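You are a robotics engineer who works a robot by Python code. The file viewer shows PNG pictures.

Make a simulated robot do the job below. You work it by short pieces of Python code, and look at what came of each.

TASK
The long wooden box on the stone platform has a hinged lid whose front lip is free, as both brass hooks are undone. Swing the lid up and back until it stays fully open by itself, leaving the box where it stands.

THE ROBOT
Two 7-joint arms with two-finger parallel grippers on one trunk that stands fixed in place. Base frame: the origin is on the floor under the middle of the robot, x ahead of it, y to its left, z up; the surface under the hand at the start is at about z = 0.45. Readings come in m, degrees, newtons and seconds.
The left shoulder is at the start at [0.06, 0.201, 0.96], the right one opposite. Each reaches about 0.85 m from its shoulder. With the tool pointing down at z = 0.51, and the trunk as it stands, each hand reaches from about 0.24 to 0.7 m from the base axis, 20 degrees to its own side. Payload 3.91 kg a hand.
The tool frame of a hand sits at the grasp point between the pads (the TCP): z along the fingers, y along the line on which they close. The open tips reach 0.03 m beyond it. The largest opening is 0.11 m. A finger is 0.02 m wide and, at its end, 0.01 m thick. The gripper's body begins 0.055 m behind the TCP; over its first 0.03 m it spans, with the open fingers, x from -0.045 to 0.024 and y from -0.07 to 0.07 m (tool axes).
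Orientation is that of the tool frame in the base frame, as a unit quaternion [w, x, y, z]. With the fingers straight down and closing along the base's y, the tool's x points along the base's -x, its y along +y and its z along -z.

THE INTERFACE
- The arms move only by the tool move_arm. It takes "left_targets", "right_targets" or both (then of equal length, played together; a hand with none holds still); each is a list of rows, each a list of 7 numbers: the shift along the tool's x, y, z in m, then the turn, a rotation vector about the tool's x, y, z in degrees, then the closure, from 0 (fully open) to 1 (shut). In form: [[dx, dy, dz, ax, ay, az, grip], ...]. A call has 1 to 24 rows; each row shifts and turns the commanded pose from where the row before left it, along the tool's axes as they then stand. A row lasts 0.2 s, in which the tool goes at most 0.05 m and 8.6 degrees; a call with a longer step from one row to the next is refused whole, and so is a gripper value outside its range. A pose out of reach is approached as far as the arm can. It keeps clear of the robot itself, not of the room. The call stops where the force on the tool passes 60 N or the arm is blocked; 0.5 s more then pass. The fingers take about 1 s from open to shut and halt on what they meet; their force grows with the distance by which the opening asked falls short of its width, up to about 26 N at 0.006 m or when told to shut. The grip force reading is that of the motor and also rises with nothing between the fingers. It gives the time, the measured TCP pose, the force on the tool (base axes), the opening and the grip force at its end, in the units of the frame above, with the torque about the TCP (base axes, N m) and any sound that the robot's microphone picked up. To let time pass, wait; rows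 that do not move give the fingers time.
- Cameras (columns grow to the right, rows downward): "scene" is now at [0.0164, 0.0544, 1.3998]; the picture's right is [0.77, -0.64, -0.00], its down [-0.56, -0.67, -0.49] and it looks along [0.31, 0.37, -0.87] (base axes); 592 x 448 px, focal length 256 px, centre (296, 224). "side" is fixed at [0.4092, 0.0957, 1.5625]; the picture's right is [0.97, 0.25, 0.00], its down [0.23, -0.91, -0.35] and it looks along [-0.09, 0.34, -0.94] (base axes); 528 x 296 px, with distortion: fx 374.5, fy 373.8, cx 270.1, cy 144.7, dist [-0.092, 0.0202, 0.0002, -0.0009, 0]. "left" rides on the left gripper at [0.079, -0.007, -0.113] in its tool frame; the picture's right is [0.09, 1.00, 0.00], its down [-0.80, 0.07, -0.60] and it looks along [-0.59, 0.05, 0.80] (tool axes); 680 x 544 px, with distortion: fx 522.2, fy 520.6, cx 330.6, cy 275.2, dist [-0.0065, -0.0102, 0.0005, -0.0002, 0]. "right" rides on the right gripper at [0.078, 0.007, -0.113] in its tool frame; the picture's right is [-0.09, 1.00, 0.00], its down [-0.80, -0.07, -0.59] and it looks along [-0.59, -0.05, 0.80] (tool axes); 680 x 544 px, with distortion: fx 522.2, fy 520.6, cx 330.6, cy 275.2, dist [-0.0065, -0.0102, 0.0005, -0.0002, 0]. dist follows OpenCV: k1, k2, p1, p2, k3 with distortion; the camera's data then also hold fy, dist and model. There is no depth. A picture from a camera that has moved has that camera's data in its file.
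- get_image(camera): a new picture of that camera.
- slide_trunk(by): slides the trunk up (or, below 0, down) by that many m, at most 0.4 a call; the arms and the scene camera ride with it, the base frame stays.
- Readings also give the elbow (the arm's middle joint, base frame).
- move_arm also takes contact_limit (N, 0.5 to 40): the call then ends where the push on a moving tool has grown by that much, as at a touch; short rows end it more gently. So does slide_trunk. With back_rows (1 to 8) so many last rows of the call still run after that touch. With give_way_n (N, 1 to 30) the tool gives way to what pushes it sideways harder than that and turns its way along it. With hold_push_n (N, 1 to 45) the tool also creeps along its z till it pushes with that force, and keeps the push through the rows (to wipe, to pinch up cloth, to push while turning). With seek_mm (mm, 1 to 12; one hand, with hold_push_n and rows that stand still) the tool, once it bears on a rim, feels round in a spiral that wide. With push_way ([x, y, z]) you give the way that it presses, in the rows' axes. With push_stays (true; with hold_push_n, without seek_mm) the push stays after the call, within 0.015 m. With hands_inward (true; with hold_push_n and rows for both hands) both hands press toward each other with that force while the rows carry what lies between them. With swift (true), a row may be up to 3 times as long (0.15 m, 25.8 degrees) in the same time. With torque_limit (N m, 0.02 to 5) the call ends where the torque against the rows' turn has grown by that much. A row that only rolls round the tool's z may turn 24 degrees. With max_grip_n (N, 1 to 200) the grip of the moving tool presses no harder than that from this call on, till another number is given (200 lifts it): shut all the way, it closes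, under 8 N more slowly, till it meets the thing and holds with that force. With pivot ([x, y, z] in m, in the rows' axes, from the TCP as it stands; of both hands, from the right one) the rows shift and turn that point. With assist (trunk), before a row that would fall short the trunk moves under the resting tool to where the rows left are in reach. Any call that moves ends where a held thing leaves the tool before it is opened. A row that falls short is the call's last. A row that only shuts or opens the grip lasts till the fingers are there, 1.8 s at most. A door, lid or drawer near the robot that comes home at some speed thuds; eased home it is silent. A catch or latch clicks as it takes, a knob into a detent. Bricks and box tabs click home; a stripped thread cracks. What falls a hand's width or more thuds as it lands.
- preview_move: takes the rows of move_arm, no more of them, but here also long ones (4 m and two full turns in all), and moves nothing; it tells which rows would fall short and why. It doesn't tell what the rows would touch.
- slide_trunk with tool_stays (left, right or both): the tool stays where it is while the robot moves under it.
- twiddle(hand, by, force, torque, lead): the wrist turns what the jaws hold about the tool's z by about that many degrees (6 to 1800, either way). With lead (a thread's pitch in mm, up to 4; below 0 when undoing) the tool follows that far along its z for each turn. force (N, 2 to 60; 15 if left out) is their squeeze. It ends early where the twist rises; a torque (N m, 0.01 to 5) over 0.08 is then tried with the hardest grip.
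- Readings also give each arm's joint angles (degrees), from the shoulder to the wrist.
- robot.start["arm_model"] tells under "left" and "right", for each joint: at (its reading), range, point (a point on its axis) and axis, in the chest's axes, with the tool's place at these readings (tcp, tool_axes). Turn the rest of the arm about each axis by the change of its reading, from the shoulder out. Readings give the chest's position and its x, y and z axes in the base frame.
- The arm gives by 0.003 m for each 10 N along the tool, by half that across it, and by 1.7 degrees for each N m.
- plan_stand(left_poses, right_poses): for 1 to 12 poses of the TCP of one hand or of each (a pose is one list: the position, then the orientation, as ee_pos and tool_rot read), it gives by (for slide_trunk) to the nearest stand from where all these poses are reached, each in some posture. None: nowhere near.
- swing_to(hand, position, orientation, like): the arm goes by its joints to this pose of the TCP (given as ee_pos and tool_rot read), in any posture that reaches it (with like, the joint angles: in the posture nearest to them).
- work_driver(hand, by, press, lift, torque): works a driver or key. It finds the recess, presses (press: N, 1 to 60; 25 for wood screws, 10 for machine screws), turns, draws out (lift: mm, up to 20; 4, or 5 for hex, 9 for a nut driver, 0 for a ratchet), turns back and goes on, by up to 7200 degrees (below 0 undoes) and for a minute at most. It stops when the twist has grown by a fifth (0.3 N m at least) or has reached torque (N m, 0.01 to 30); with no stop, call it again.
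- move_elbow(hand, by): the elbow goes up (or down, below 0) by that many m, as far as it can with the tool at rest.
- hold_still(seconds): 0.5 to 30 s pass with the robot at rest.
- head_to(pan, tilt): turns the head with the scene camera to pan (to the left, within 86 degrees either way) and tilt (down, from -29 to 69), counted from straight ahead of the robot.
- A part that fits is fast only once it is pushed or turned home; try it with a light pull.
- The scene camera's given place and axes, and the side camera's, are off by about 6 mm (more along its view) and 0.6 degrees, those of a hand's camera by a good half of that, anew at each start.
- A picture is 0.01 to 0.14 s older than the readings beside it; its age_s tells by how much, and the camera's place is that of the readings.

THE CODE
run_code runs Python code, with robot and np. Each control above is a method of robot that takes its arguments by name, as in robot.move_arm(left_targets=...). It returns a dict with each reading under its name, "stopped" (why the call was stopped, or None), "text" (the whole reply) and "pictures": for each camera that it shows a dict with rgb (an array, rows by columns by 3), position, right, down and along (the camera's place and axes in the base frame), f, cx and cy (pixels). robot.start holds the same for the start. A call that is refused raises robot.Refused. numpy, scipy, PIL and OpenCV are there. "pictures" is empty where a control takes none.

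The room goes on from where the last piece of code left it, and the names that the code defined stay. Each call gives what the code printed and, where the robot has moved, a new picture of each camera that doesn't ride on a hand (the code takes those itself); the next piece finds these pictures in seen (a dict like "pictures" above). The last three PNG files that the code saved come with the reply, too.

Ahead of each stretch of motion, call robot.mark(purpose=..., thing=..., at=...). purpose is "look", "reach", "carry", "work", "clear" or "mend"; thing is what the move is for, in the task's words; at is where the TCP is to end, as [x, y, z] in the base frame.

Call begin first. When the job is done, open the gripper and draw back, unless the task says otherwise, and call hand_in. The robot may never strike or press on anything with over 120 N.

Request:
begin()

```text
The code runs in /workdir/runs/start0.
time: 0.0
left_ee_pos: [0.3595, 0.4591, 0.9023]
left_tool_rot: [-0.001, 0.0, 1.0, -0.001]
left_wrist_force: [0.1, 0.5, 0.1]
left_moment: [0.02, -0.01, 0.04]
left_finger_gap: 0.1101
left_finger_force: 0.1
left_joint angles: [27.7, 10.2, -5.5, 99.5, -18.2, 60.3, -25.3]
left_elbow: [0.1111, 0.3433, 1.2655]
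right_ee_pos: [0.4444, 0.0307, 0.9054]
right_tool_rot: [-0.001, -0.002, 1.0, 0.0]
right_wrist_force: [0.7, 0.1, -0.2]
right_moment: [-0.01, -0.02, -0.02]
right_finger_gap: 0.1102
right_finger_force: 0.1
right_joint angles: [-39.2, 41.1, -6.3, 86.9, -13.7, 64.3, 41.3]
right_elbow: [0.2332, -0.1589, 1.246]
trunk travel left (down, up): [-0.404, 0.186]
chest position: [0.0009, 0.0008, 0.9588]
chest axes: [[1.0, 0.0004, -0.0016], [-0.0004, 1.0, -0.0011], [0.0016, 0.0011, 1.0]]
head pan, tilt: [50.1, 60.7]
at 0 s; pictures: scene, side
```

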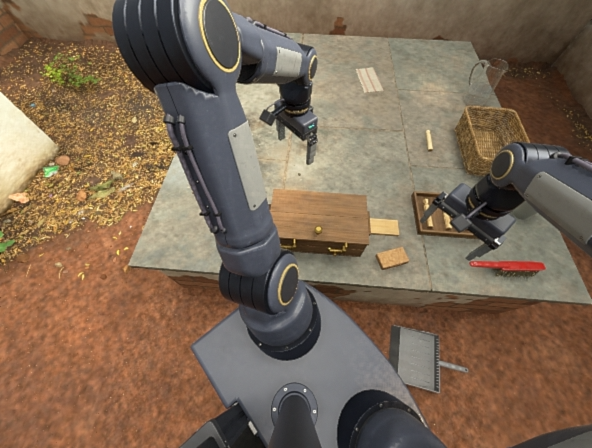

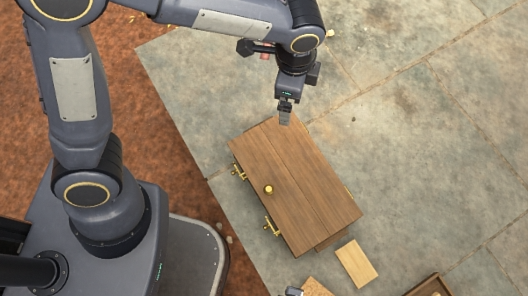

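```python
from PIL import Image
import cv2
print(robot.start.keys())
P={}
for c in ['scene','side','left','right']:
    r=robot.get_image(camera=c)
    p=r['pictures'][c]; P[c]=p
    print(c,{k:(v if k!='rgb' else v.shape) for k,v in p.items()})
def save(p,name,box=None,s=1):
    im=Image.fromarray(np.array(p['rgb']).astype(np.uint8))
    if box: im=im.crop(box)
    if s!=1: im=im.resize((int(im.width*s),int(im.height*s)),Image.BICUBIC)
    im.save(name)
save(P['scene'],'a.png',(250,170,430,290),6)
save(P['side'],'b.png',(210,100,400,290),5)
save(P['left'],'c.png',None,1.5)
print(robot.start['arm_model'])
```

```text
dict_keys(['stopped', 'text', 'time', 'left_ee_pos', 'left_tool_rot', 'left_wrist_force', 'left_moment', 'left_finger_gap', 'left_finger_force', 'left_joint angles', 'left_elbow', 'right_ee_pos', 'right_tool_rot', 'right_wrist_force', 'right_moment', 'right_finger_gap', 'right_finger_force', 'right_joint angles', 'right_elbow', 'trunk travel left (down, up)', 'chest position', 'chest axes', 'head pan, tilt', 'pictures', 'arm_model'])
scene {'position': array([0.0164, 0.0544, 1.3998]), 'right': array([ 7.671e-01, -6.415e-01, -5.000e-04]), 'down': array([-0.56  , -0.6693, -0.4883]), 'along': array([ 0.3129,  0.3749, -0.8727]), 'f': 255.9, 'cx': 296.0, 'cy': 224.0, 'age_s': 0.045, 'rgb': (448, 592, 3)}
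side {'position': array([0.4092, 0.0957, 1.5625]), 'right': array([0.969 , 0.2473, 0.    ]), 'down': array([ 0.2316, -0.9077, -0.3498]), 'along': array([-0.0865,  0.3389, -0.9368]), 'f': 374.5, 'cx': 270.1, 'cy': 144.7, 'fy': 373.8, 'dist': array([-0.092 ,  0.0202,  0.0002, -0.0009,  0.    ]), 'model': 'radial', 'age_s': 0.037, 'rgb': (296, 528, 3)}
left {'position': array([0.2815, 0.4521, 1.0155]), 'right': array([-8.97e-02,  9.96e-01, -4.00e-04]), 'down': array([0.8009, 0.0723, 0.5944]), 'along': array([ 0.592 ,  0.053 , -0.8042]), 'f': 522.2, 'cx': 330.6, 'cy': 275.2, 'fy': 520.6, 'dist': array([-0.0065, -0.0102,  0.0005, -0.0002,  0.    ]), 'model': 'radial', 'age_s': 0.018, 'rgb': (544, 680, 3)}
right {'position': array([0.3664, 0.0368, 1.0177]), 'right': array([8.530e-02, 9.964e-01, 8.000e-04]), 'down': array([ 0.8027, -0.0691,  0.5923]), 'along': array([ 0.5903, -0.0499, -0.8057]), 'f': 522.2, 'cx': 330.6, 'cy': 275.2, 'fy': 520.6, 'dist': array([-0.0065, -0.0102,  0.0005, -0.0002,  0.    ]), 'model': 'radial', 'age_s': 0.026, 'rgb': (544, 680, 3)}
{'left': {'at': [27.68, 10.24, -5.51, 99.5, -18.17, 60.33, -25.33], 'range': [[-129.0, 129.0], [-84.0, 118.0], [-147.0, 147.0], [2.0, 152.0], [-164.0, 164.0], [-115.0, 115.0], [-172.0, 172.0]], 'point': [[0.0587, 0.1453, -0.1507], [0.0585, 0.2003, 0.0005], [0.0743, 0.2423, 0.0915], [0.1112, 0.3402, 0.3037], [0.1897, 0.3774, 0.2545], [0.3565, 0.4565, 0.1499], [0.3567, 0.4566, 0.0799]], 'axis': [[-0.0015, 0.3418, 0.9398], [-0.464, 0.8322, -0.3035], [-0.1561, -0.414, -0.8968], [-0.5457, 0.7929, -0.2711], [-0.7863, -0.3726, 0.4928], [-0.4281, 0.9037, 0.0002], [-0.0022, -0.0013, 1.0]], 'slides': [False, False, False, False, False, False, False], 'tcp': [0.357, 0.4568, -0.0551], 'tool_axes': [[-1.0, -0.0003, -0.0022], [-0.0003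, 1.0, 0.0013], [0.0022, 0.0013, -1.0]]}, 'right': {'at': [-39.25, 41.09, -6.29, 86.9, -13.71, 64.28, 41.29], 'range': [[-129.0, 129.0], [-84.0, 118.0], [-147.0, 147.0], [2.0, 152.0], [-164.0, 164.0], [-115.0, 115.0], [-172.0, 172.0]], 'point': [[0.0587, -0.1471, -0.151], [0.0585, -0.2025, 0.0001], [0.1099, -0.1892, 0.0864], [0.23, -0.1582, 0.2879], [0.2976, -0.0986, 0.2448], [0.4412, 0.0279, 0.1532], [0.4413, 0.028, 0.0832]], 'axis': [[0.0015, 0.344, -0.939], [-0.6331, 0.7272, 0.2654], [0.5076, 0.1312, 0.8516], [-0.5652, 0.7966, 0.2142], [0.6768, 0.5963, -0.4318], [-0.6609, 0.7505, 0.0005], [0.0015, 0.002, -1.0]], 'slides': [False, False, False, False, False, False, False], 'tcp': [0.4415, 0.0283, -0.0518], 'tool_axes': [[-1.0, -0.0014, -0.0015], [-0.0014, 1.0, 0.002], [0.0015, 0.002, -1.0]]}}
at 0 s; pictures: a.png, b.png, c.png
```

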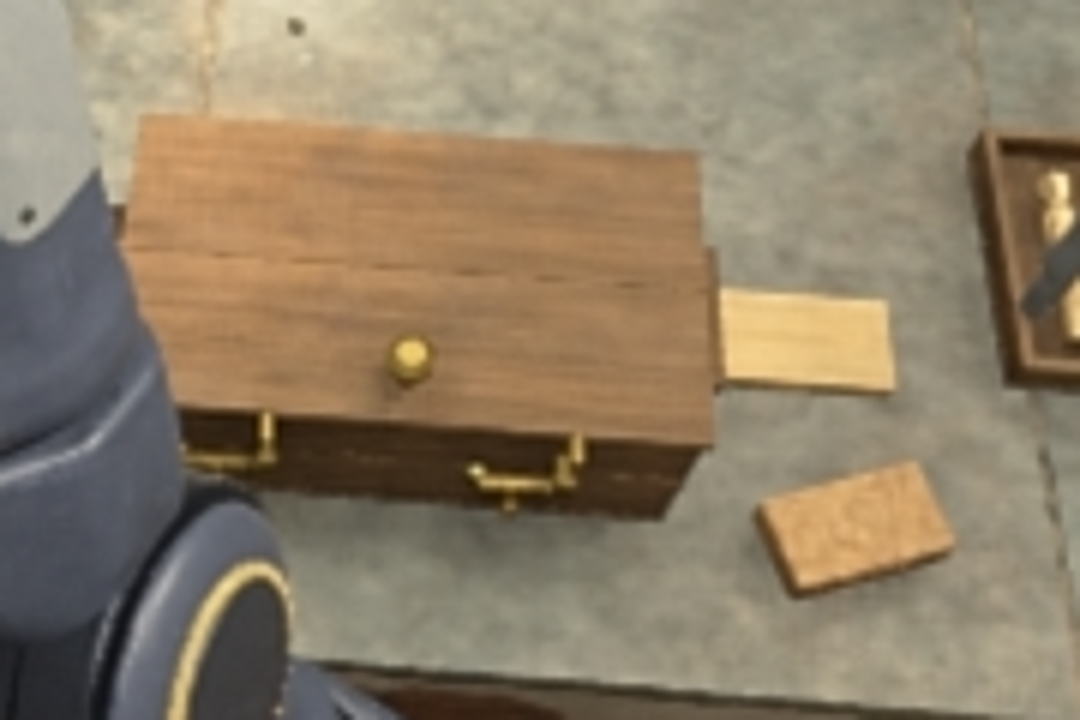

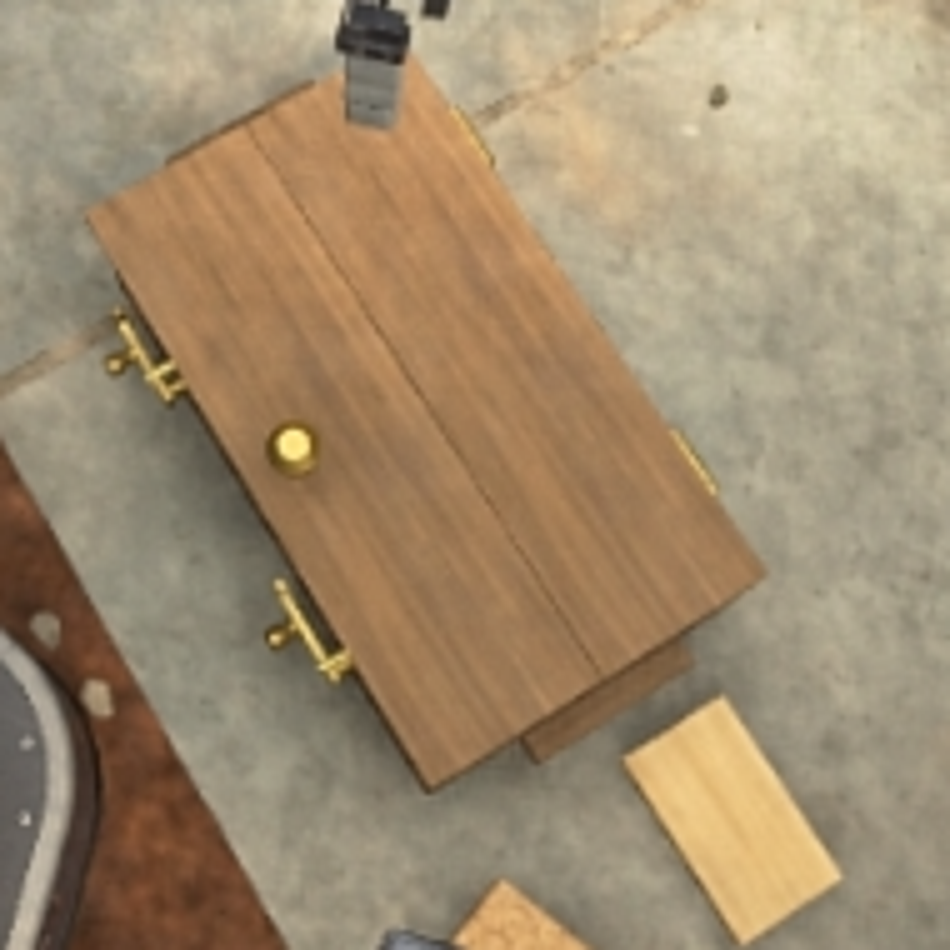

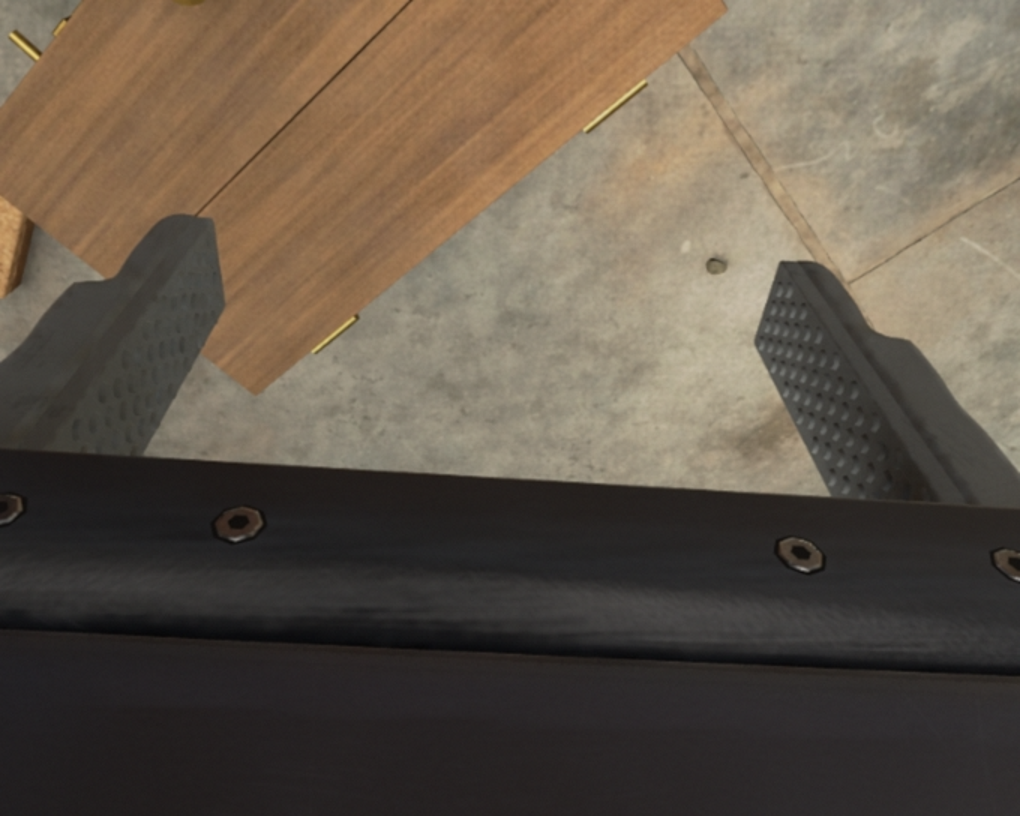

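```python
def ray(p,u,v):
    fx=p['f']; fy=p.get('fy',fx)
    K=np.array([[fx,0,p['cx']],[0,fy,p['cy']],[0,0,1]])
    d=np.array(p.get('dist',np.zeros(5)),float)
    x,y=cv2.undistortPoints(np.array([[[u,v]]],float),K,d)[0,0]
    r=np.array(p['right'])*x+np.array(p['down'])*y+np.array(p['along'])
    return np.array(p['position']),r/np.linalg.norm(r)
def proj(p,X):
    X=np.atleast_2d(X)-np.array(p['position'])
    R=np.array([p['right'],p['down'],p['along']])
    fx=p['f']; fy=p.get('fy',fx)
    K=np.array([[fx,0,p['cx']],[0,fy,p['cy']],[0,0,1]])
    d=np.array(p.get('dist',np.zeros(5)),float)
    return cv2.projectPoints(X@R.T,np.zeros(3),np.zeros(3),K,d)[0][:,0]
def tri(rs):
    A=np.zeros((3,3));b=np.zeros(3)
    for o,d in rs:
        M=np.eye(3)-np.outer(d,d);A+=M;b+=M@o
    X=np.linalg.solve(A,b)
    return X.round(4),[round(float(np.linalg.norm(np.cross(X-o,d))),4) for o,d in rs]
def onz(r,z):
    o,d=r; return (o+d*(z-o[2])/d[2]).round(4)
sc=lambda u,v: ray(P['scene'],250+u/6-.5,170+v/6-.5)
sd=lambda u,v: ray(P['side'],210+u/5-.5,100+v/5-.5)
lf=lambda u,v: ray(P['left'],u/1.5-.5,v/1.5-.5)
print('knob',tri([sc(411,357),sd(294,447)]))
print('FR',tri([sc(714,444),sd(430,792)]))
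print('BR',tri([sc(698,153),sd(767,572),lf(256,394)]))
print('BL',tri([sc(142,115),sd(413,55),lf(727,10)]))
print('hingeR',tri([sd(716,494),lf(314,351)]),tri([sd(677,432),lf(357,318)]))
print('hingeL',tri([sd(492,165),lf(585,131)]),tri([sd(453,107),lf(646,84)]))
print('spot',tri([sc(295,26),sd(718,96),lf(716,266)]))
print('plank',tri([sc(895,390),sd(742,945)]),tri([sc(887,299),sd(841,878)]))
for z in (.55,.57,.59): print(z,onz(sd(86,215),z),onz(sd(430,792),z),onz(sd(767,572),z),onz(sd(413,55),z))
print('bottom FR',onz(sc(662,519),.45))
save(P['right'],'c.png',None,1.5)
save(P['scene'],'a.png',None,2)
save(P['side'],'b.png',None,2)
```

```text
knob (array([0.3461, 0.3242, 0.6104]), [0.0044, 0.0044])
FR (array([0.4558, 0.1759, 0.5812]), [0.0064, 0.0064])
BR (array([0.5981, 0.3222, 0.5888]), [0.0056, 0.005, 0.0049])
BL (array([0.3459, 0.578 , 0.5774]), [0.0105, 0.0101, 0.0065])
hingeR (array([0.5699, 0.3573, 0.5716]), [0.0028, 0.0028]) (array([0.543 , 0.3863, 0.5703]), [0.0031, 0.0031])
hingeL (array([0.4112, 0.5152, 0.5704]), [0.0031, 0.0031]) (array([0.3819, 0.5428, 0.5761]), [0.0029, 0.0029])
spot (array([0.5422, 0.655 , 0.4508]), [0.0082, 0.0053, 0.0072])
plank (array([0.653 , 0.1448, 0.4498]), [0.0054, 0.0054]) (array([0.6992, 0.1935, 0.4596]), [0.0057, 0.0057])
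0.55 [0.1923 0.4375 0.55  ] [0.4583 0.1719 0.55  ] [0.6104 0.3293 0.55  ] [0.3524 0.5843 0.55  ]
0.57 [0.1966 0.4308 0.57  ] [0.4574 0.1704 0.57  ] [0.6065 0.3247 0.57  ] [0.3536 0.5746 0.57  ]
0.59 [0.2008 0.424  0.59  ] [0.4564 0.1689 0.59  ] [0.6025 0.3201 0.59  ] [0.3547 0.565  0.59  ]
bottom FR [0.458  0.1878 0.45  ]
at 0 s; pictures: c.png, a.png, b.png
```

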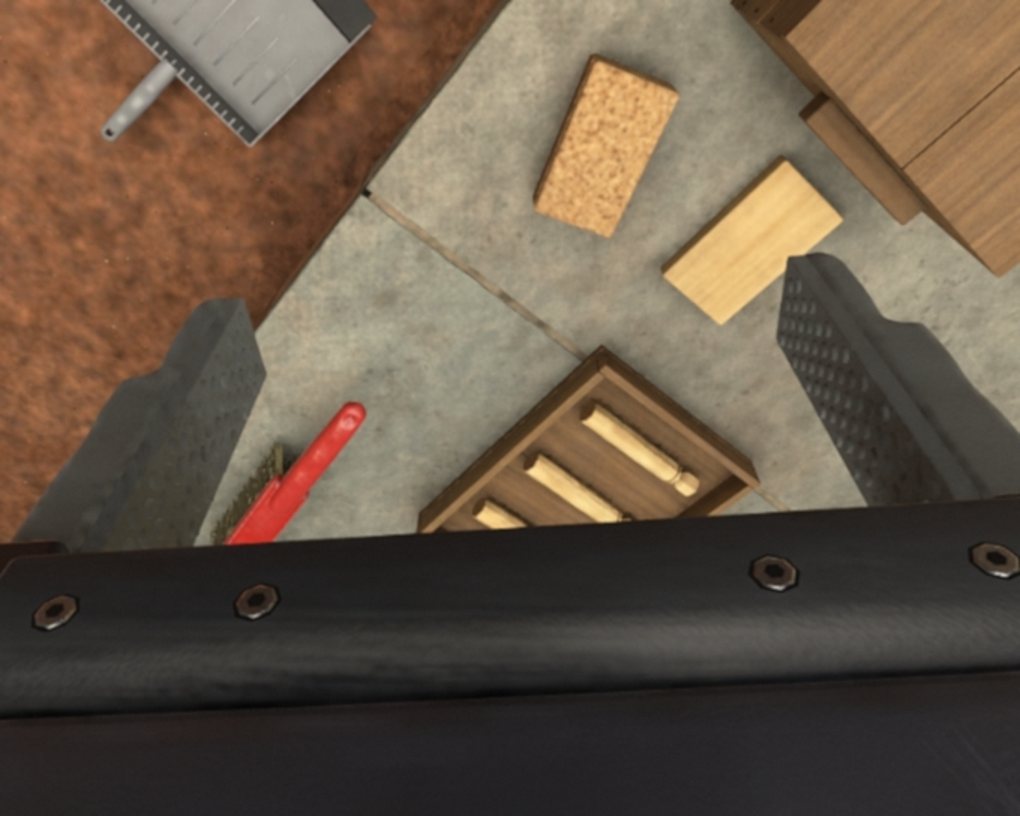

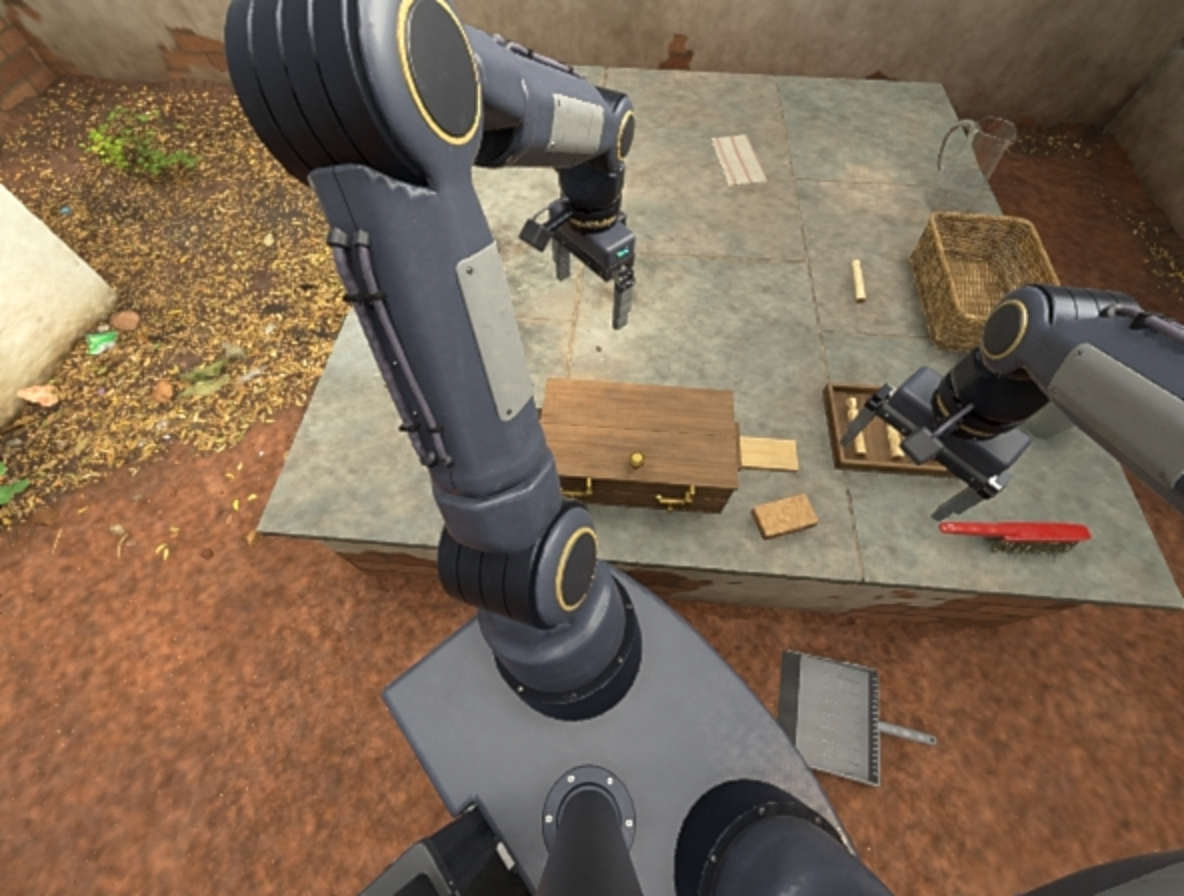

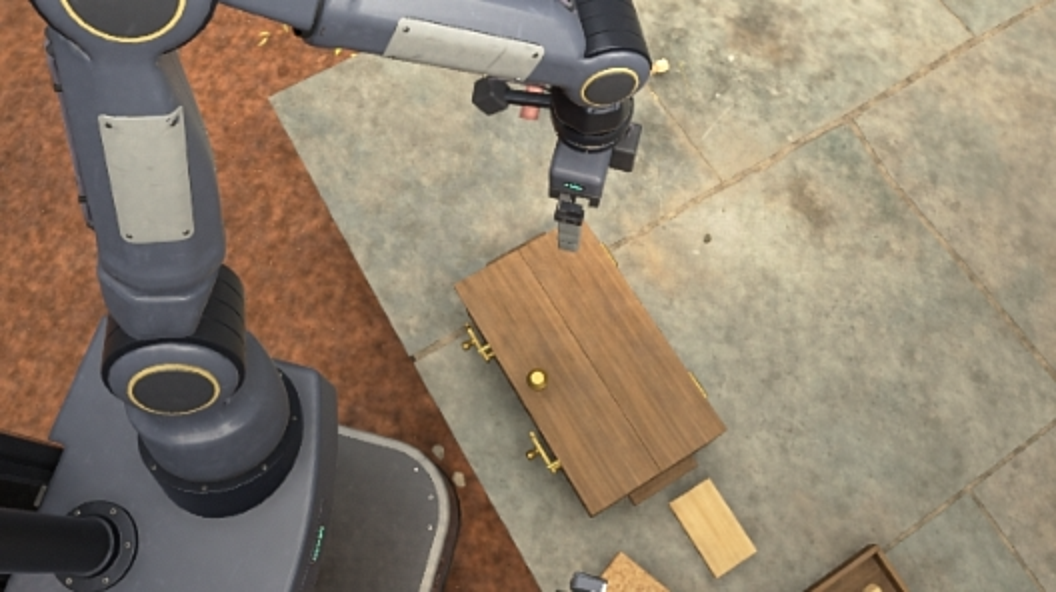

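```python
def avg(c,n=6):
    ps=[robot.get_image(camera=c)['pictures'][c] for _ in range(n)]
    p=dict(ps[0]); p['rgb']=np.mean([np.array(q['rgb'],float) for q in ps],0); return p
def saveg(p,name,box,s,g=0.7):
    q=dict(p); q['rgb']=255*(np.array(p['rgb'],float)/255)**g; save(q,name,box,s)
saveg(P['right'],'a.png',(480,0,680,200),5)
saveg(P['scene'],'b.png',(270,215,380,265),10,0.55)
saveg(P['left'],'c.png',(0,0,200,200),5)
```

```text
at 0 s; pictures: a.png, b.png, c.png
```

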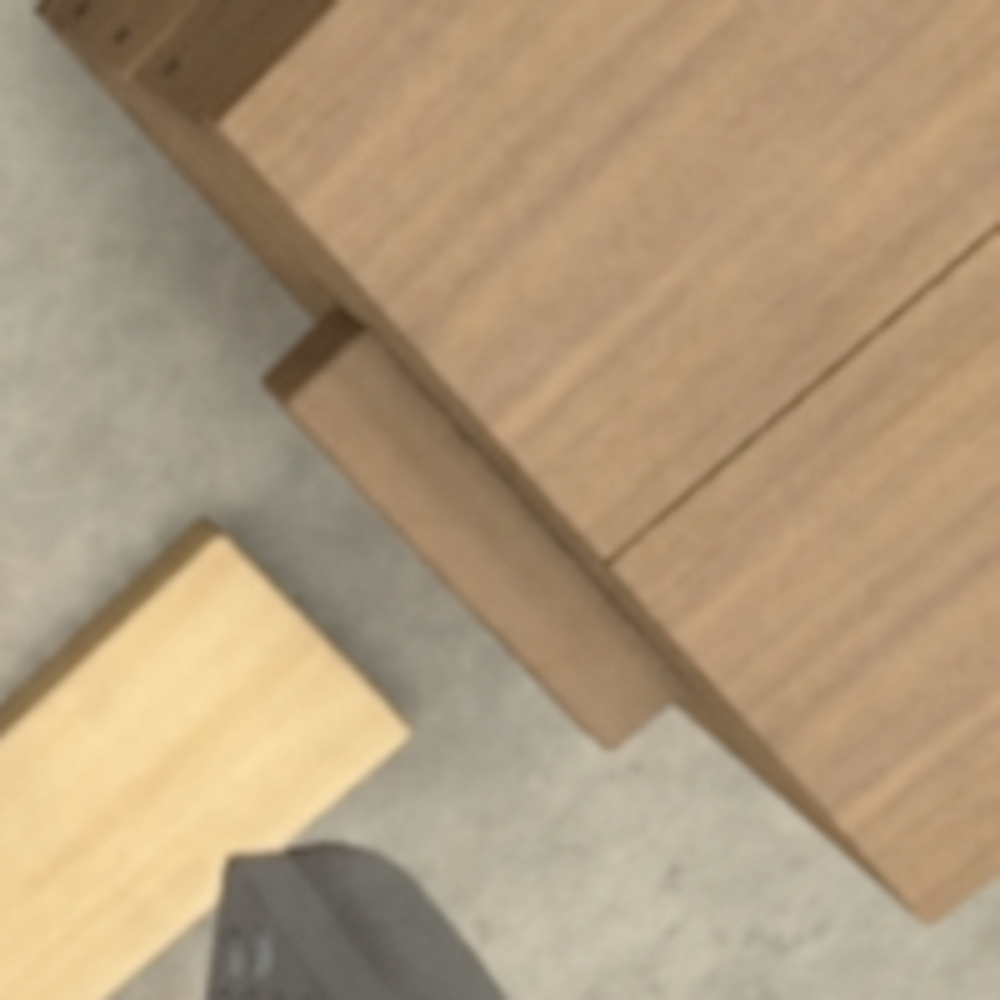

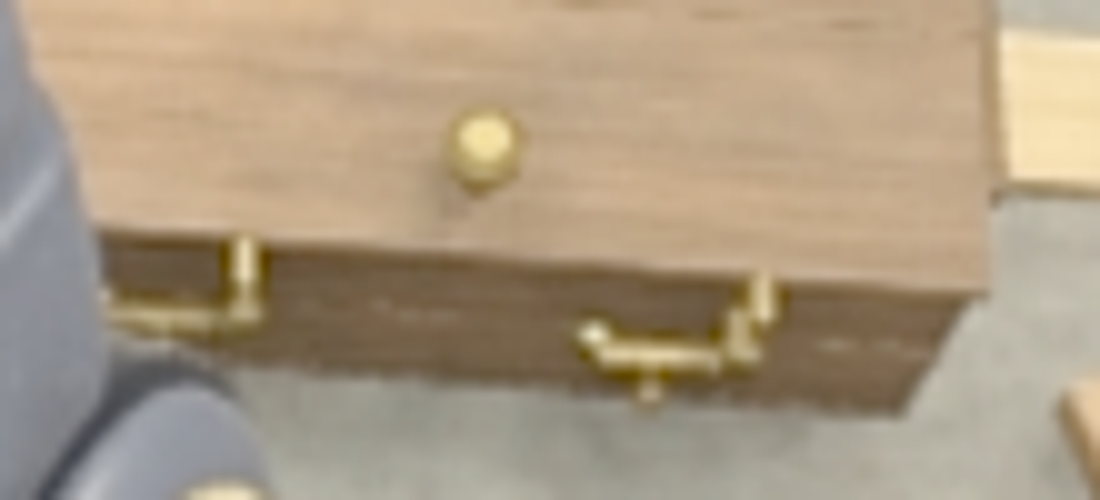

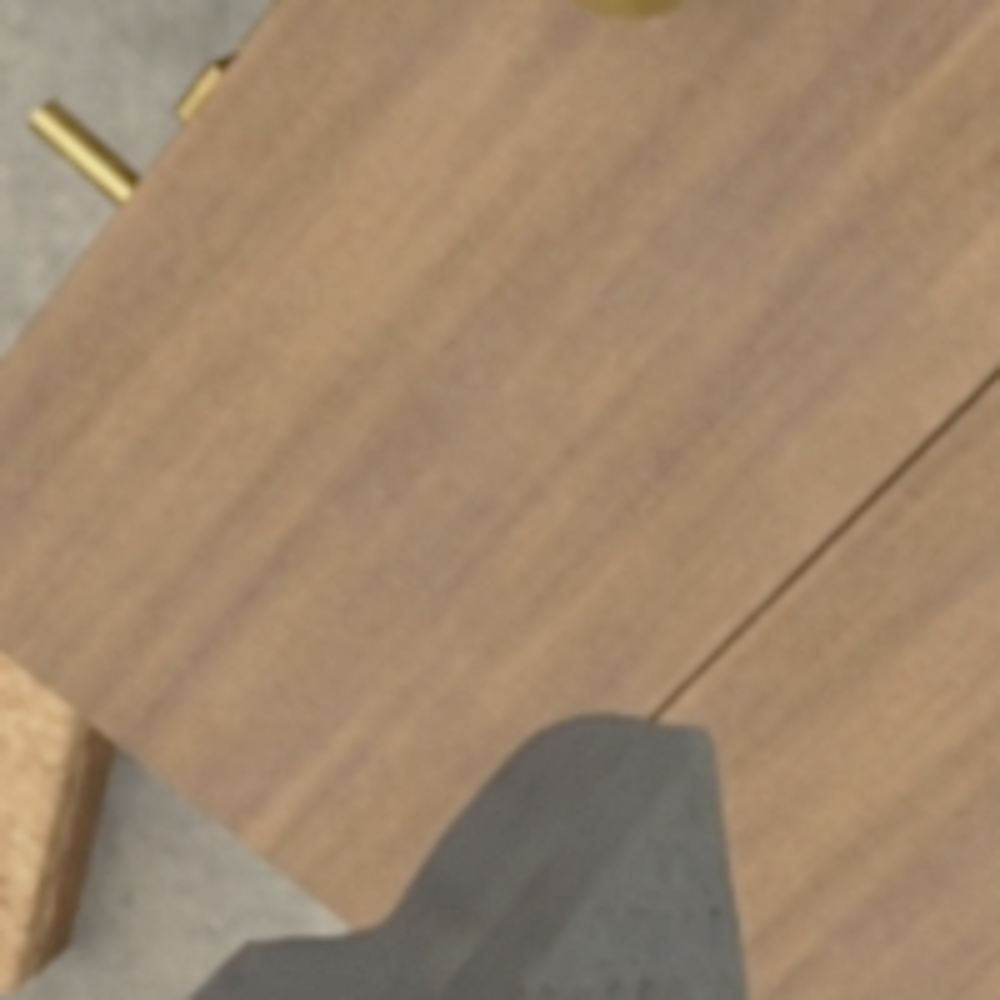

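```python
from scipy.optimize import least_squares
from scipy.spatial.transform import Rotation as Ro
def px(box,s): return lambda u,v:(box[0]+u/s-.5,box[1]+v/s-.5)
a=px((250,170),6);b=px((210,100),5);l=px((0,0),1.5);r5=px((480,0),5);a10=px((270,215),10);l5=px((0,0),5);a2=px((0,0),2)
OBS=[('scene','knob',a10(485,150)),('side','knob',b(294,449)),
('scene','FR',a(714,444)),('side','FR',b(430,790)),('right','FR',r5(219,123)),
('scene','BR',a(698,153)),('side','BR',b(767,572)),('left','BR',l(256,394)),('right','BR',r5(931,922)),
('scene','BL',a(142,115)),('left','BL',l(727,10)),('side','FL',b(86,215)),
('side','MR',b(600,672)),('right','MR',r5(610,565)),('side','ML',b(246,126)),
('side','h1',b(716,494)),('left','h1',l(314,351)),('side','h2',b(677,432)),('left','h2',l(357,318)),
('side','h3',b(492,165)),('left','h3',l(585,131)),('side','h4',b(453,107)),('left','h4',l(646,84)),
('scene','spot',a(295,26)),('side','spot',b(718,96)),('left','spot',l(716,266)),
('scene','p1',a(895,390)),('side','p1',b(742,945)),('right','p1',l(664,272)),
('scene','p2',a(887,299)),('side','p2',b(841,878)),('right','p2',l(722,324)),
('side','p3',b(724,696)),('right','p3',r5(411,735)),('side','p4',b(624,759)),('right','p4',r5(222,535)),
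('scene','c1',a(760,503)),('side','c1',b(503,880)),('right','c1',l(595,58)),
('scene','t1',a(985,131)),('right','t1',l(759,482)),
]
free=['spot','p1','p2','p3','p4','c1','t1']
CAMOF={c:c for c in P}
def model(q):
    cx,cy,zt,yaw,L,W,kn,kz,hn,hz,hs,hl=q
    n=np.array([np.cos(yaw),np.sin(yaw),0]);u=np.array([-n[1],n[0],0]);z=np.array([0,0,1.]);c=np.array([cx,cy,zt])
    M={'FR':c-n*W/2-u*L/2,'FL':c-n*W/2+u*L/2,'BR':c+n*W/2-u*L/2,'BL':c+n*W/2+u*L/2,'MR':c-u*L/2,'ML':c+u*L/2,'knob':c+n*kn+z*kz}
    h=c+n*hn+z*hz
    M.update(h1=h-u*(hs+hl),h2=h-u*(hs-hl),h3=h+u*(hs-hl),h4=h+u*(hs+hl),H=h,n=n,u=u)
    return M
def adj(p,e):
    q=dict(p); R=np.array([p['right'],p['down'],p['along']]).T
    q['position']=np.array(p['position'])+R@e[:3]; R2=R@Ro.from_rotvec(e[3:]).as_matrix()
    q['right'],q['down'],q['along']=R2.T; return q
cams=['scene','side','left','right']
def fit(extra=None):
    x0=np.r_[[.4,.373,.585,.79,.36,.21,-.075,.025,.108,-.012,.11,.02],np.zeros(24),np.concatenate([tri([ray(P[c],*uv) for c,k,uv in OBS if k==f])[0] for f in free])]
    def res(x):
        M=model(x[:12]);E={c:x[12+6*i:18+6*i] for i,c in enumerate(cams)}
        for i,f in enumerate(free): M[f]=x[36+3*i:39+3*i]
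        Q={c:adj(P[c],E[CAMOF[c]]) for c in P}
        o=[(proj(Q[c],M[k])[0]-uv)/(0.5 if c in('scene','side') else 0.8) for c,k,uv in OBS]
        for c in cams:
            s=1 if c in('scene','side') else .55
            o.append(E[c]/(s*np.array([.004,.004,.007,.007,.007,.007])))
        if extra: o.append(extra(M,Q,x))
        return np.concatenate(o)
    S=least_squares(res,x0,x_scale=.01)
    sd_=np.sqrt(np.diag(np.linalg.inv(S.jac.T@S.jac)))
    for k,v,s in zip('cx,cy,zt,yaw,L,W,kn,kz,hn,hz,hs,hl'.split(','),S.x,sd_): print(k,round(v,4),round(s,4))
    print('cost',S.cost,len(S.fun)); print(S.x[12:36].reshape(4,6).round(4)); print(S.x[36:].reshape(-1,3).round(4))
    return S
S=fit(); M=model(S.x[:12]); print({k:v.round(4) for k,v in M.items()})
print([(c,k,S.fun[2*i:2*i+2].round(1)) for i,(c,k,_) in enumerate(OBS) if np.abs(S.fun[2*i:2*i+2]).max()>1.3])
```

```text
cx 0.3959 0.0023
cy 0.3664 0.0022
zt 0.6064 0.0045
yaw 0.7981 0.0029
L 0.3557 0.0026
W 0.1995 0.0016
kn -0.0754 0.0016
kz 0.0182 0.0046
hn 0.1058 0.001
hz -0.0114 0.0018
hs 0.1092 0.0009
hl 0.0196 0.0003
cost 549.1141151488195 106
[[ 0.0045 -0.0108 -0.0173 -0.0165  0.0018  0.0066]
 [ 0.0102 -0.0096  0.0007 -0.0101 -0.0167  0.002 ]
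 [-0.0035  0.0039 -0.0098 -0.0064 -0.005  -0.0065]
 [-0.0013 -0.0102  0.0109 -0.0116  0.0168  0.0119]]
[[0.5348 0.6385 0.4691]
 [0.6338 0.1409 0.4916]
 [0.6793 0.1864 0.4965]
 [0.5998 0.2635 0.5032]
 [0.5513 0.2158 0.5113]
 [0.5125 0.1209 0.388 ]
 [0.7797 0.2096 0.5643]]
{'FR': array([0.4536, 0.1708, 0.6064]), 'FL': array([0.1989, 0.4191, 0.6064]), 'BR': array([0.5929, 0.3137, 0.6064]), 'BL': array([0.3382, 0.562 , 0.6064]), 'MR': array([0.5233, 0.2423, 0.6064]), 'ML': array([0.2686, 0.4906, 0.6064]), 'knob': array([0.3433, 0.3124, 0.6247]), 'h1': array([0.562 , 0.3523, 0.595 ]), 'h2': array([0.534 , 0.3796, 0.595 ]), 'h3': array([0.4056, 0.5047, 0.595 ]), 'h4': array([0.3776, 0.532 , 0.595 ]), 'H': array([0.4698, 0.4422, 0.595 ]), 'n': array([0.6981, 0.716 , 0.    ]), 'u': array([-0.716 ,  0.6981,  0.    ])}
[('scene', 'knob', array([ 1.7, -0.5])), ('scene', 'FR', array([ 1.6, -5.1])), ('side', 'FR', array([ 3.6, -2.3])), ('right', 'FR', array([-3.2, -2.5])), ('scene', 'BR', array([ 0.1, -2.4])), ('right', 'BR', array([ 1.6, -1.3])), ('scene', 'BL', array([1.8, 0.1])), ('side', 'FL', array([ 1.5, -1.7])), ('side', 'MR', array([2.5, 2.2])), ('right', 'MR', array([-0.4, -2.8])), ('scene', 'p1', array([-1.7, -5.8])), ('side', 'p1', array([-1.9, -4.9])), ('right', 'p1', array([-5.1,  0.9])), ('scene', 'p2', array([-1.5, -4.2])), ('side', 'p2', array([-2. , -3.6])), ('right', 'p2', array([-3.8,  1.1])), ('scene', 'c1', array([-3.1, 18. ])), ('side', 'c1', array([-2.7, 13. ])), ('right', 'c1', array([13.1,  4.9]))]
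at 0 s; pictures: none, as the robot has not moved
```

```python
OBS=[o for o in OBS if o[1]!='c1']+[('scene','c1',a(918,463)),('side','c1',b(503,880)),('right','c1',l(677,96))]
S=fit(); M=model(S.x[:12]); print({k:v.round(4) for k,v in M.items()})
print([(c,k,S.fun[2*i:2*i+2].round(1)) for i,(c,k,_) in enumerate(OBS) if np.abs(S.fun[2*i:2*i+2]).max()>1.3])
def q2R(q): return Ro.from_quat([q[1],q[2],q[3],q[0]])
def R2q(R): x,y,z,w=R.as_quat(); return [w,x,y,z]
Z=np.array([0,0,1.])
def toolR(t):  # t>0: fingers lean away from robot (wrist toward the robot)
    t=np.radians(t); z=np.sin(t)*M['n']-np.cos(t)*Z; y=M['u']; return Ro.from_matrix(np.array([np.cross(y,z),y,z]).T)
def rows_from(p,R,poses):
    rows=[]
    for p2,R2,g in poses:
        rows.append([*R.inv().apply(p2-p),*np.degrees((R.inv()*R2).as_rotvec()),g]); p,R=p2,R2
    return [[float(v) for v in r] for r in rows]
def knob_at(th): return M['H']+Ro.from_rotvec(M['u']*np.radians(th)).apply(M['knob']-M['H'])
p0=np.array(robot.start['left_ee_pos']);R0=q2R(robot.start['left_tool_rot'])
print(knob_at(105))
for t0,t1 in((30,-15),(45,-20)):
    poses=[(M['knob']-toolR(t0).apply([0,0,.12]),toolR(t0),.5)]
    for th in np.linspace(0,115,8):
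        R=toolR(t0+(t1-t0)*th/115); poses.append((knob_at(th)-R.apply([0,0,.012]),R,.5))
    print(robot.preview_move(left_targets=rows_from(p0,R0,poses))['text'])
```

```text
cx 0.3978 0.0023
cy 0.3728 0.0022
zt 0.5859 0.0047
yaw 0.7916 0.0029
L 0.3659 0.0027
W 0.2055 0.0016
kn -0.0798 0.0017
kz 0.0309 0.0045
hn 0.1085 0.001
hz -0.009 0.0019
hs 0.1122 0.0009
hl 0.0201 0.0004
cost 517.449395309703 106
[[-0.0106  0.0052  0.0233  0.0014  0.0161  0.0104]
 [-0.0089  0.0092 -0.0107  0.0099  0.0033  0.0084]
 [ 0.0005  0.0013 -0.0057 -0.0046  0.0014  0.0017]
 [ 0.0016  0.0039  0.0069  0.0103 -0.0035 -0.0153]]
[[0.5457 0.656  0.4423]
 [0.6463 0.1398 0.4556]
 [0.6936 0.1875 0.4607]
 [0.6098 0.2676 0.4662]
 [0.5588 0.2171 0.4765]
 [0.478  0.1132 0.6254]
 [0.8576 0.2355 0.4678]]
{'FR': array([0.4558, 0.1711, 0.5859]), 'FL': array([0.1955, 0.4282, 0.5859]), 'BR': array([0.6002, 0.3173, 0.5859]), 'BL': array([0.3399, 0.5744, 0.5859]), 'MR': array([0.528 , 0.2442, 0.5859]), 'ML': array([0.2677, 0.5013, 0.5859]), 'knob': array([0.3418, 0.316 , 0.6168]), 'h1': array([0.5682, 0.3569, 0.5768]), 'h2': array([0.5396, 0.3852, 0.5768]), 'h3': array([0.4085, 0.5146, 0.5768]), 'h4': array([0.3799, 0.5429, 0.5768]), 'H': array([0.4741, 0.4499, 0.5768]), 'n': array([0.7027, 0.7115, 0.    ]), 'u': array([-0.7115,  0.7027,  0.    ])}
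[('scene', 'knob', array([3., 1.])), ('scene', 'FR', array([ 7.5, -0. ])), ('side', 'FR', array([ 5.7, -3.1])), ('right', 'FR', array([-0.4, -4.3])), ('scene', 'BR', array([ 4.2, -1. ])), ('scene', 'BL', array([-2.1,  0.4])), ('side', 'FL', array([ 2.2, -0.8])), ('side', 'MR', array([4.1, 1.2])), ('right', 'MR', array([-0.4, -3.7])), ('side', 'h1', array([ 1.2, -1.5])), ('side', 'h4', array([-0.3,  1.6])), ('scene', 'spot', array([-1.4,  0.3])), ('side', 'spot', array([-0.8,  1.4])), ('scene', 'p1', array([3.7, 0.2])), ('side', 'p1', array([ 0.8, -4.2])), ('right', 'p1', array([-1.6, -1. ])), ('scene', 'p2', array([2.9, 0.7])), ('side', 'p2', array([ 0.1, -3.9])), ('right', 'p2', array([-1.4, -0.3])), ('scene', 'c1', array([-17.4,  -0. ])), ('side', 'c1', array([-13.6,  10.8])), ('right', 'c1', array([2.3, 8.8]))]
[0.53540228 0.51202328 0.74836098]
every row is in reach
left hand would fall short: row 1, 2, 3, 4, 9 (row 1: the arm would meet the robot's body; short by 0.079 m and 17.0 degrees; no clear posture reaches the last pose from here; it does with the tool turned by [21.0, -21.0, 0.0] degrees about the base axes; with assist the robot looks for a place from which the rows are in reach)
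at 0 s; pictures: scene, side
```

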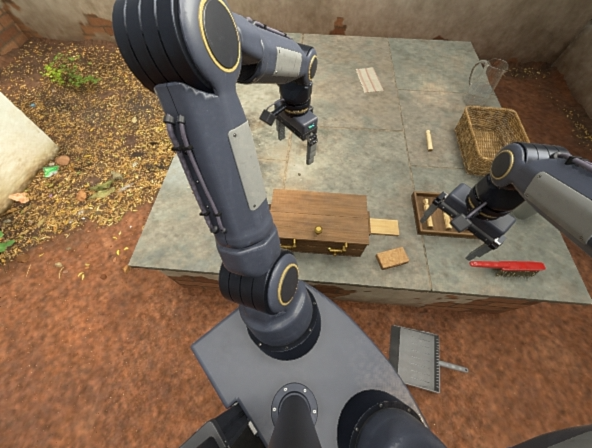

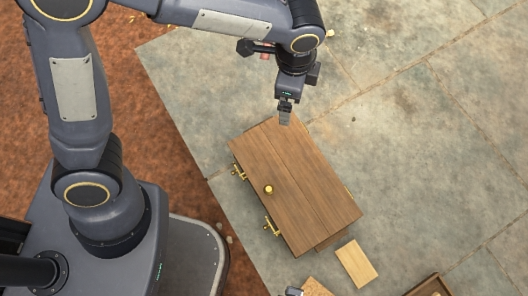

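```python
OBS=[o for o in OBS if o[1]!='c1']+[('scene','c1',a(760,503)),('side','c1',b(503,880)),('right','c1',l(677,96))]
S=fit(); M=model(S.x[:12]); print({k:v.round(4) for k,v in M.items()})
print([(c,k,S.fun[2*i:2*i+2].round(1)) for i,(c,k,_) in enumerate(OBS) if np.abs(S.fun[2*i:2*i+2]).max()>1.3])
```

```text
cx 0.3983 0.0023
cy 0.3742 0.0022
zt 0.5875 0.0047
yaw 0.7919 0.0029
L 0.3598 0.0027
W 0.2076 0.0016
kn -0.0756 0.0017
kz 0.0234 0.0046
hn 0.1091 0.001
hz -0.0084 0.0019
hs 0.1103 0.0009
hl 0.0198 0.0004
cost 16.785060239977334 106
[[ 0.0025  0.0003  0.002  -0.0041  0.0037  0.0012]
 [ 0.0013  0.0003  0.005   0.0019 -0.0032  0.0003]
 [ 0.0014  0.002   0.001  -0.0039  0.0025  0.0015]
 [-0.0015 -0.0022 -0.004   0.0011 -0.0014 -0.004 ]]
[[0.5426 0.6529 0.451 ]
 [0.6478 0.1426 0.4545]
 [0.6944 0.1905 0.4624]
 [0.6124 0.2746 0.4597]
 [0.5629 0.2259 0.4602]
 [0.5104 0.1444 0.4647]
 [0.8528 0.2335 0.4802]]
{'FR': array([0.4534, 0.1739, 0.5875]), 'FL': array([0.1974, 0.4267, 0.5875]), 'BR': array([0.5993, 0.3217, 0.5875]), 'BL': array([0.3432, 0.5744, 0.5875]), 'MR': array([0.5264, 0.2478, 0.5875]), 'ML': array([0.2703, 0.5005, 0.5875]), 'knob': array([0.3452, 0.3203, 0.6109]), 'h1': array([0.5676, 0.3604, 0.579 ]), 'h2': array([0.5394, 0.3882, 0.579 ]), 'h3': array([0.4105, 0.5154, 0.579 ]), 'h4': array([0.3823, 0.5432, 0.579 ]), 'H': array([0.475 , 0.4518, 0.579 ]), 'n': array([0.7025, 0.7117, 0.    ]), 'u': array([-0.7117,  0.7025,  0.    ])}
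[('side', 'MR', array([0.9, 2.6])), ('right', 'MR', array([-0.2, -1.4]))]
at 0 s; pictures: none, as the robot has not moved
```

```python
from scipy.spatial.transform import Slerp
T0=20
Rg=toolR(T0); pre=M['knob']-Rg.apply([0,0,.085])
def ease(N): s=np.arange(1,N+1)/N; return s*s*(3-2*s)
sl=Slerp([0,1],Ro.concatenate([R0,Rg]))
ctrl=pre-Rg.apply([0,0,.07])
poses=[((1-s)**2*p0+2*s*(1-s)*ctrl+s*s*pre,sl(s),.5*s) for s in ease(11)]
rows=rows_from(p0,R0,poses)
print(np.linalg.norm(np.array(rows)[:,:3],axis=1).max(),np.linalg.norm(np.array(rows)[:,3:6],axis=1).max())
pv=robot.preview_move(left_targets=rows)['text'];print(pv)
if pv.startswith('every'):
    robot.mark(purpose='reach',thing='knob on the lid of the wooden box',at=[float(v) for v in M['knob']-Rg.apply([0,0,.014])])
    r=robot.move_arm(left_targets=rows);print(r['text'])
    P['l2']=robot.get_image(camera='left')['pictures']['left'];CAMOF['l2']='left'
    save(P['l2'],'c.png',None,1.5)
    print(proj(adj(P['l2'],S.x[24:30]),M['knob'])*1.5,proj(P['l2'],M['knob'])*1.5)
```

```text
0.043532113652321396 6.722222496041473
every row is in reach
time: 3.5
left_ee_pos: [0.3248, 0.2987, 0.6909]
left_tool_rot: [0.16, -0.379, 0.909, 0.066]
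left_wrist_force: [-0.3, -0.5, 0.0]
left_moment: [-0.02, -0.01, -0.02]
left_finger_gap: 0.056
left_finger_force: 0.0
left_joint angles: [-34.9, 68.1, -60.6, 138.5, -40.4, -29.3, 89.3]
left_elbow: [0.3181, 0.0745, 1.1394]
right_ee_pos: [0.4447, 0.0302, 0.9057]
right_tool_rot: [-0.002, -0.002, 1.0, 0.0]
right_wrist_force: [-0.1, -0.1, -0.8]
right_moment: [0.0, -0.01, 0.02]
right_finger_gap: 0.1102
right_finger_force: 0.0
right_joint angles: [-39.3, 41.2, -6.3, 86.8, -13.7, 64.4, 41.3]
right_elbow: [0.2323, -0.1579, 1.2475]
left joints allow a turn about the tool's z of: [40.0, -260.0]
trunk travel left (down, up): [-0.404, 0.186]
chest position: [0.0022, 0.0005, 0.959]
chest axes: [[1.0, 0.0, -0.0019], [0.0, 1.0, -0.0003], [0.0019, 0.0003, 1.0]]
head pan, tilt: [50.1, 60.7]
[[489.67867966 198.2959022 ]] [[497.44292418 210.25786557]]
at 3 s; pictures: scene, side, c.png
```

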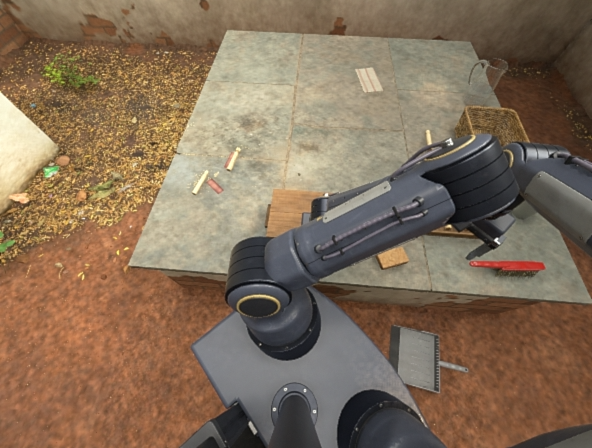

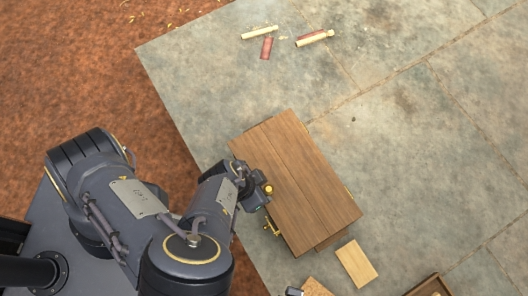

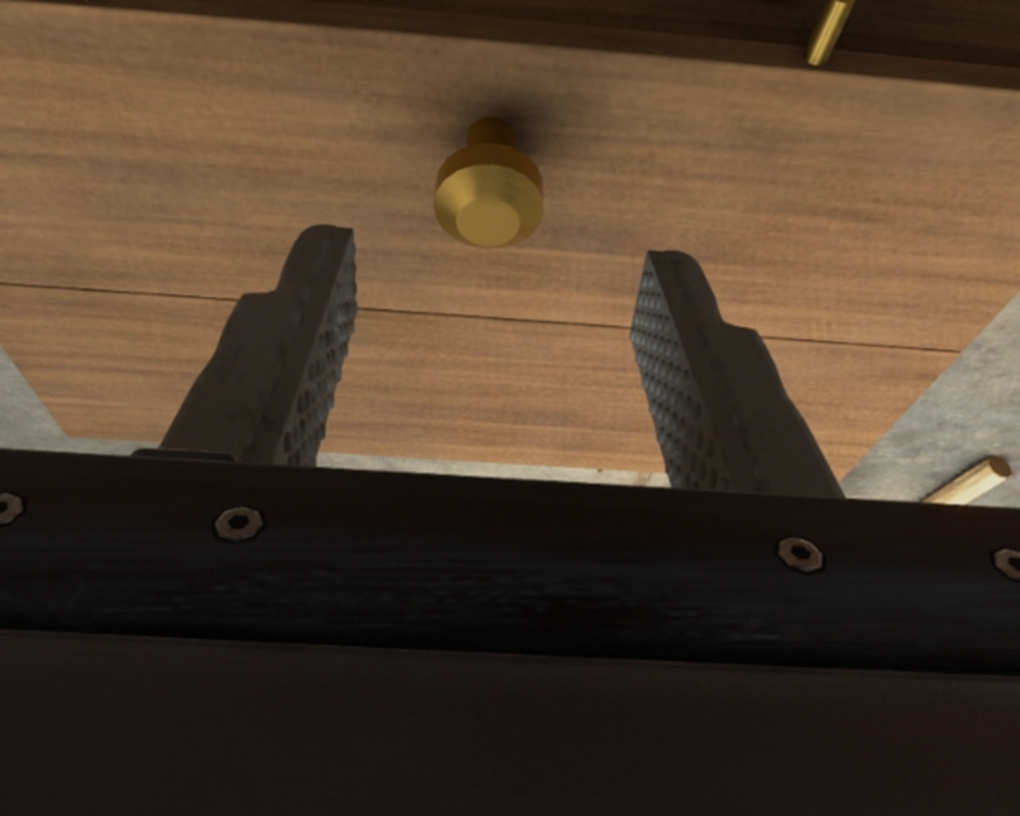

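```python
OBS+= [('l2','knob',l(489,194)),('l2','BR',l(66,436)),('l2','ML',l(959,352))]
def extra(M,Q,x):
    base=M['knob'].copy(); base[2]=x[2]
    o=list((proj(Q['l2'],base)[0]-l(491,134))/1.5)
    for uv in (l(0,12),l(1019,91)):
        A,B=proj(Q['l2'],np.array([M['FR']*.8+M['FL']*.2,M['FR']*.2+M['FL']*.8]));d=(B-A)/np.linalg.norm(B-A);w=np.array(uv)-A
        o.append((d[0]*w[1]-d[1]*w[0])/.8)
    return np.array(o)
S=fit(extra); M=model(S.x[:12]); print({k:v.round(4) for k,v in M.items()})
print([(c,k,S.fun[2*i:2*i+2].round(1)) for i,(c,k,_) in enumerate(OBS) if np.abs(S.fun[2*i:2*i+2]).max()>1.3],S.fun[-4:])
Q=adj(P['l2'],S.x[24:30]); print('knob dia',109/1.5/522.2*np.dot(M['knob']-Q['position'],Q['along']))
cp,cR=pre,Rg
print('knob in tool',cR.inv().apply(M['knob']-cp))
poses=[]
for th in np.linspace(0,115,12):
    R=toolR(T0+(-15-T0)*th/115); poses.append((knob_at(th)-R.apply([0,0,.014]),R,.5))
print(robot.preview_move(left_targets=rows_from(cp,cR,poses)))
saveg(P['l2'],'c.png',(260,50,400,190),6)
save(seen['scene'],'a.png',(380,100,592,280),4)
```

```text
cx 0.4008 0.001
cy 0.3726 0.0013
zt 0.5884 0.0022
yaw 0.7902 0.0026
L 0.3594 0.0015
W 0.2063 0.0009
kn -0.0775 0.0007
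kz 0.0237 0.0009
hn 0.1091 0.0008
hz -0.0103 0.0017
hs 0.1102 0.0006
hl 0.0198 0.0003
cost 42.15402496075714 116
[[ 0.0034  0.0006  0.0031 -0.0033  0.0059  0.0013]
 [ 0.0016  0.0014  0.0055  0.001  -0.0014  0.0016]
 [-0.0006  0.0013  0.0039 -0.0079  0.0011  0.0088]
 [-0.0015 -0.0012 -0.0022 -0.0003 -0.003  -0.0033]]
[[0.5454 0.6499 0.4534]
 [0.6491 0.1409 0.457 ]
 [0.6958 0.1885 0.4646]
 [0.6142 0.2725 0.4616]
 [0.5647 0.2238 0.4626]
 [0.5123 0.1428 0.4671]
 [0.8534 0.2312 0.4826]]
{'FR': array([0.4559, 0.1729, 0.5884]), 'FL': array([0.2005, 0.4258, 0.5884]), 'BR': array([0.6011, 0.3195, 0.5884]), 'BL': array([0.3457, 0.5724, 0.5884]), 'MR': array([0.5285, 0.2462, 0.5884]), 'ML': array([0.2731, 0.4991, 0.5884]), 'knob': array([0.3463, 0.3175, 0.612 ]), 'h1': array([0.5699, 0.3587, 0.578 ]), 'h2': array([0.5418, 0.3865, 0.578 ]), 'h3': array([0.4133, 0.5137, 0.578 ]), 'h4': array([0.3852, 0.5415, 0.578 ]), 'H': array([0.4776, 0.4501, 0.578 ]), 'n': array([0.7037, 0.7105, 0.    ]), 'u': array([-0.7105,  0.7037,  0.    ])}
[('side', 'FR', array([ 0.7, -1.4])), ('left', 'BR', array([-0.4,  2. ])), ('side', 'MR', array([1.1, 2.6])), ('right', 'MR', array([-0.2, -1.4])), ('left', 'h4', array([-0.5, -1.7])), ('l2', 'BR', array([2.3, 0.9]))] [-0.43214444  0.63025442  3.28538411 -3.21271753]
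knob dia 0.028039406715572555
knob in tool [ 0.00076979 -0.00271974  0.08349021]
{'stopped': None, 'text': 'every row is in reach', 'every row is in reach': '', 'pictures': {}}
at 3 s; pictures: scene, side, c.png, a.png
```

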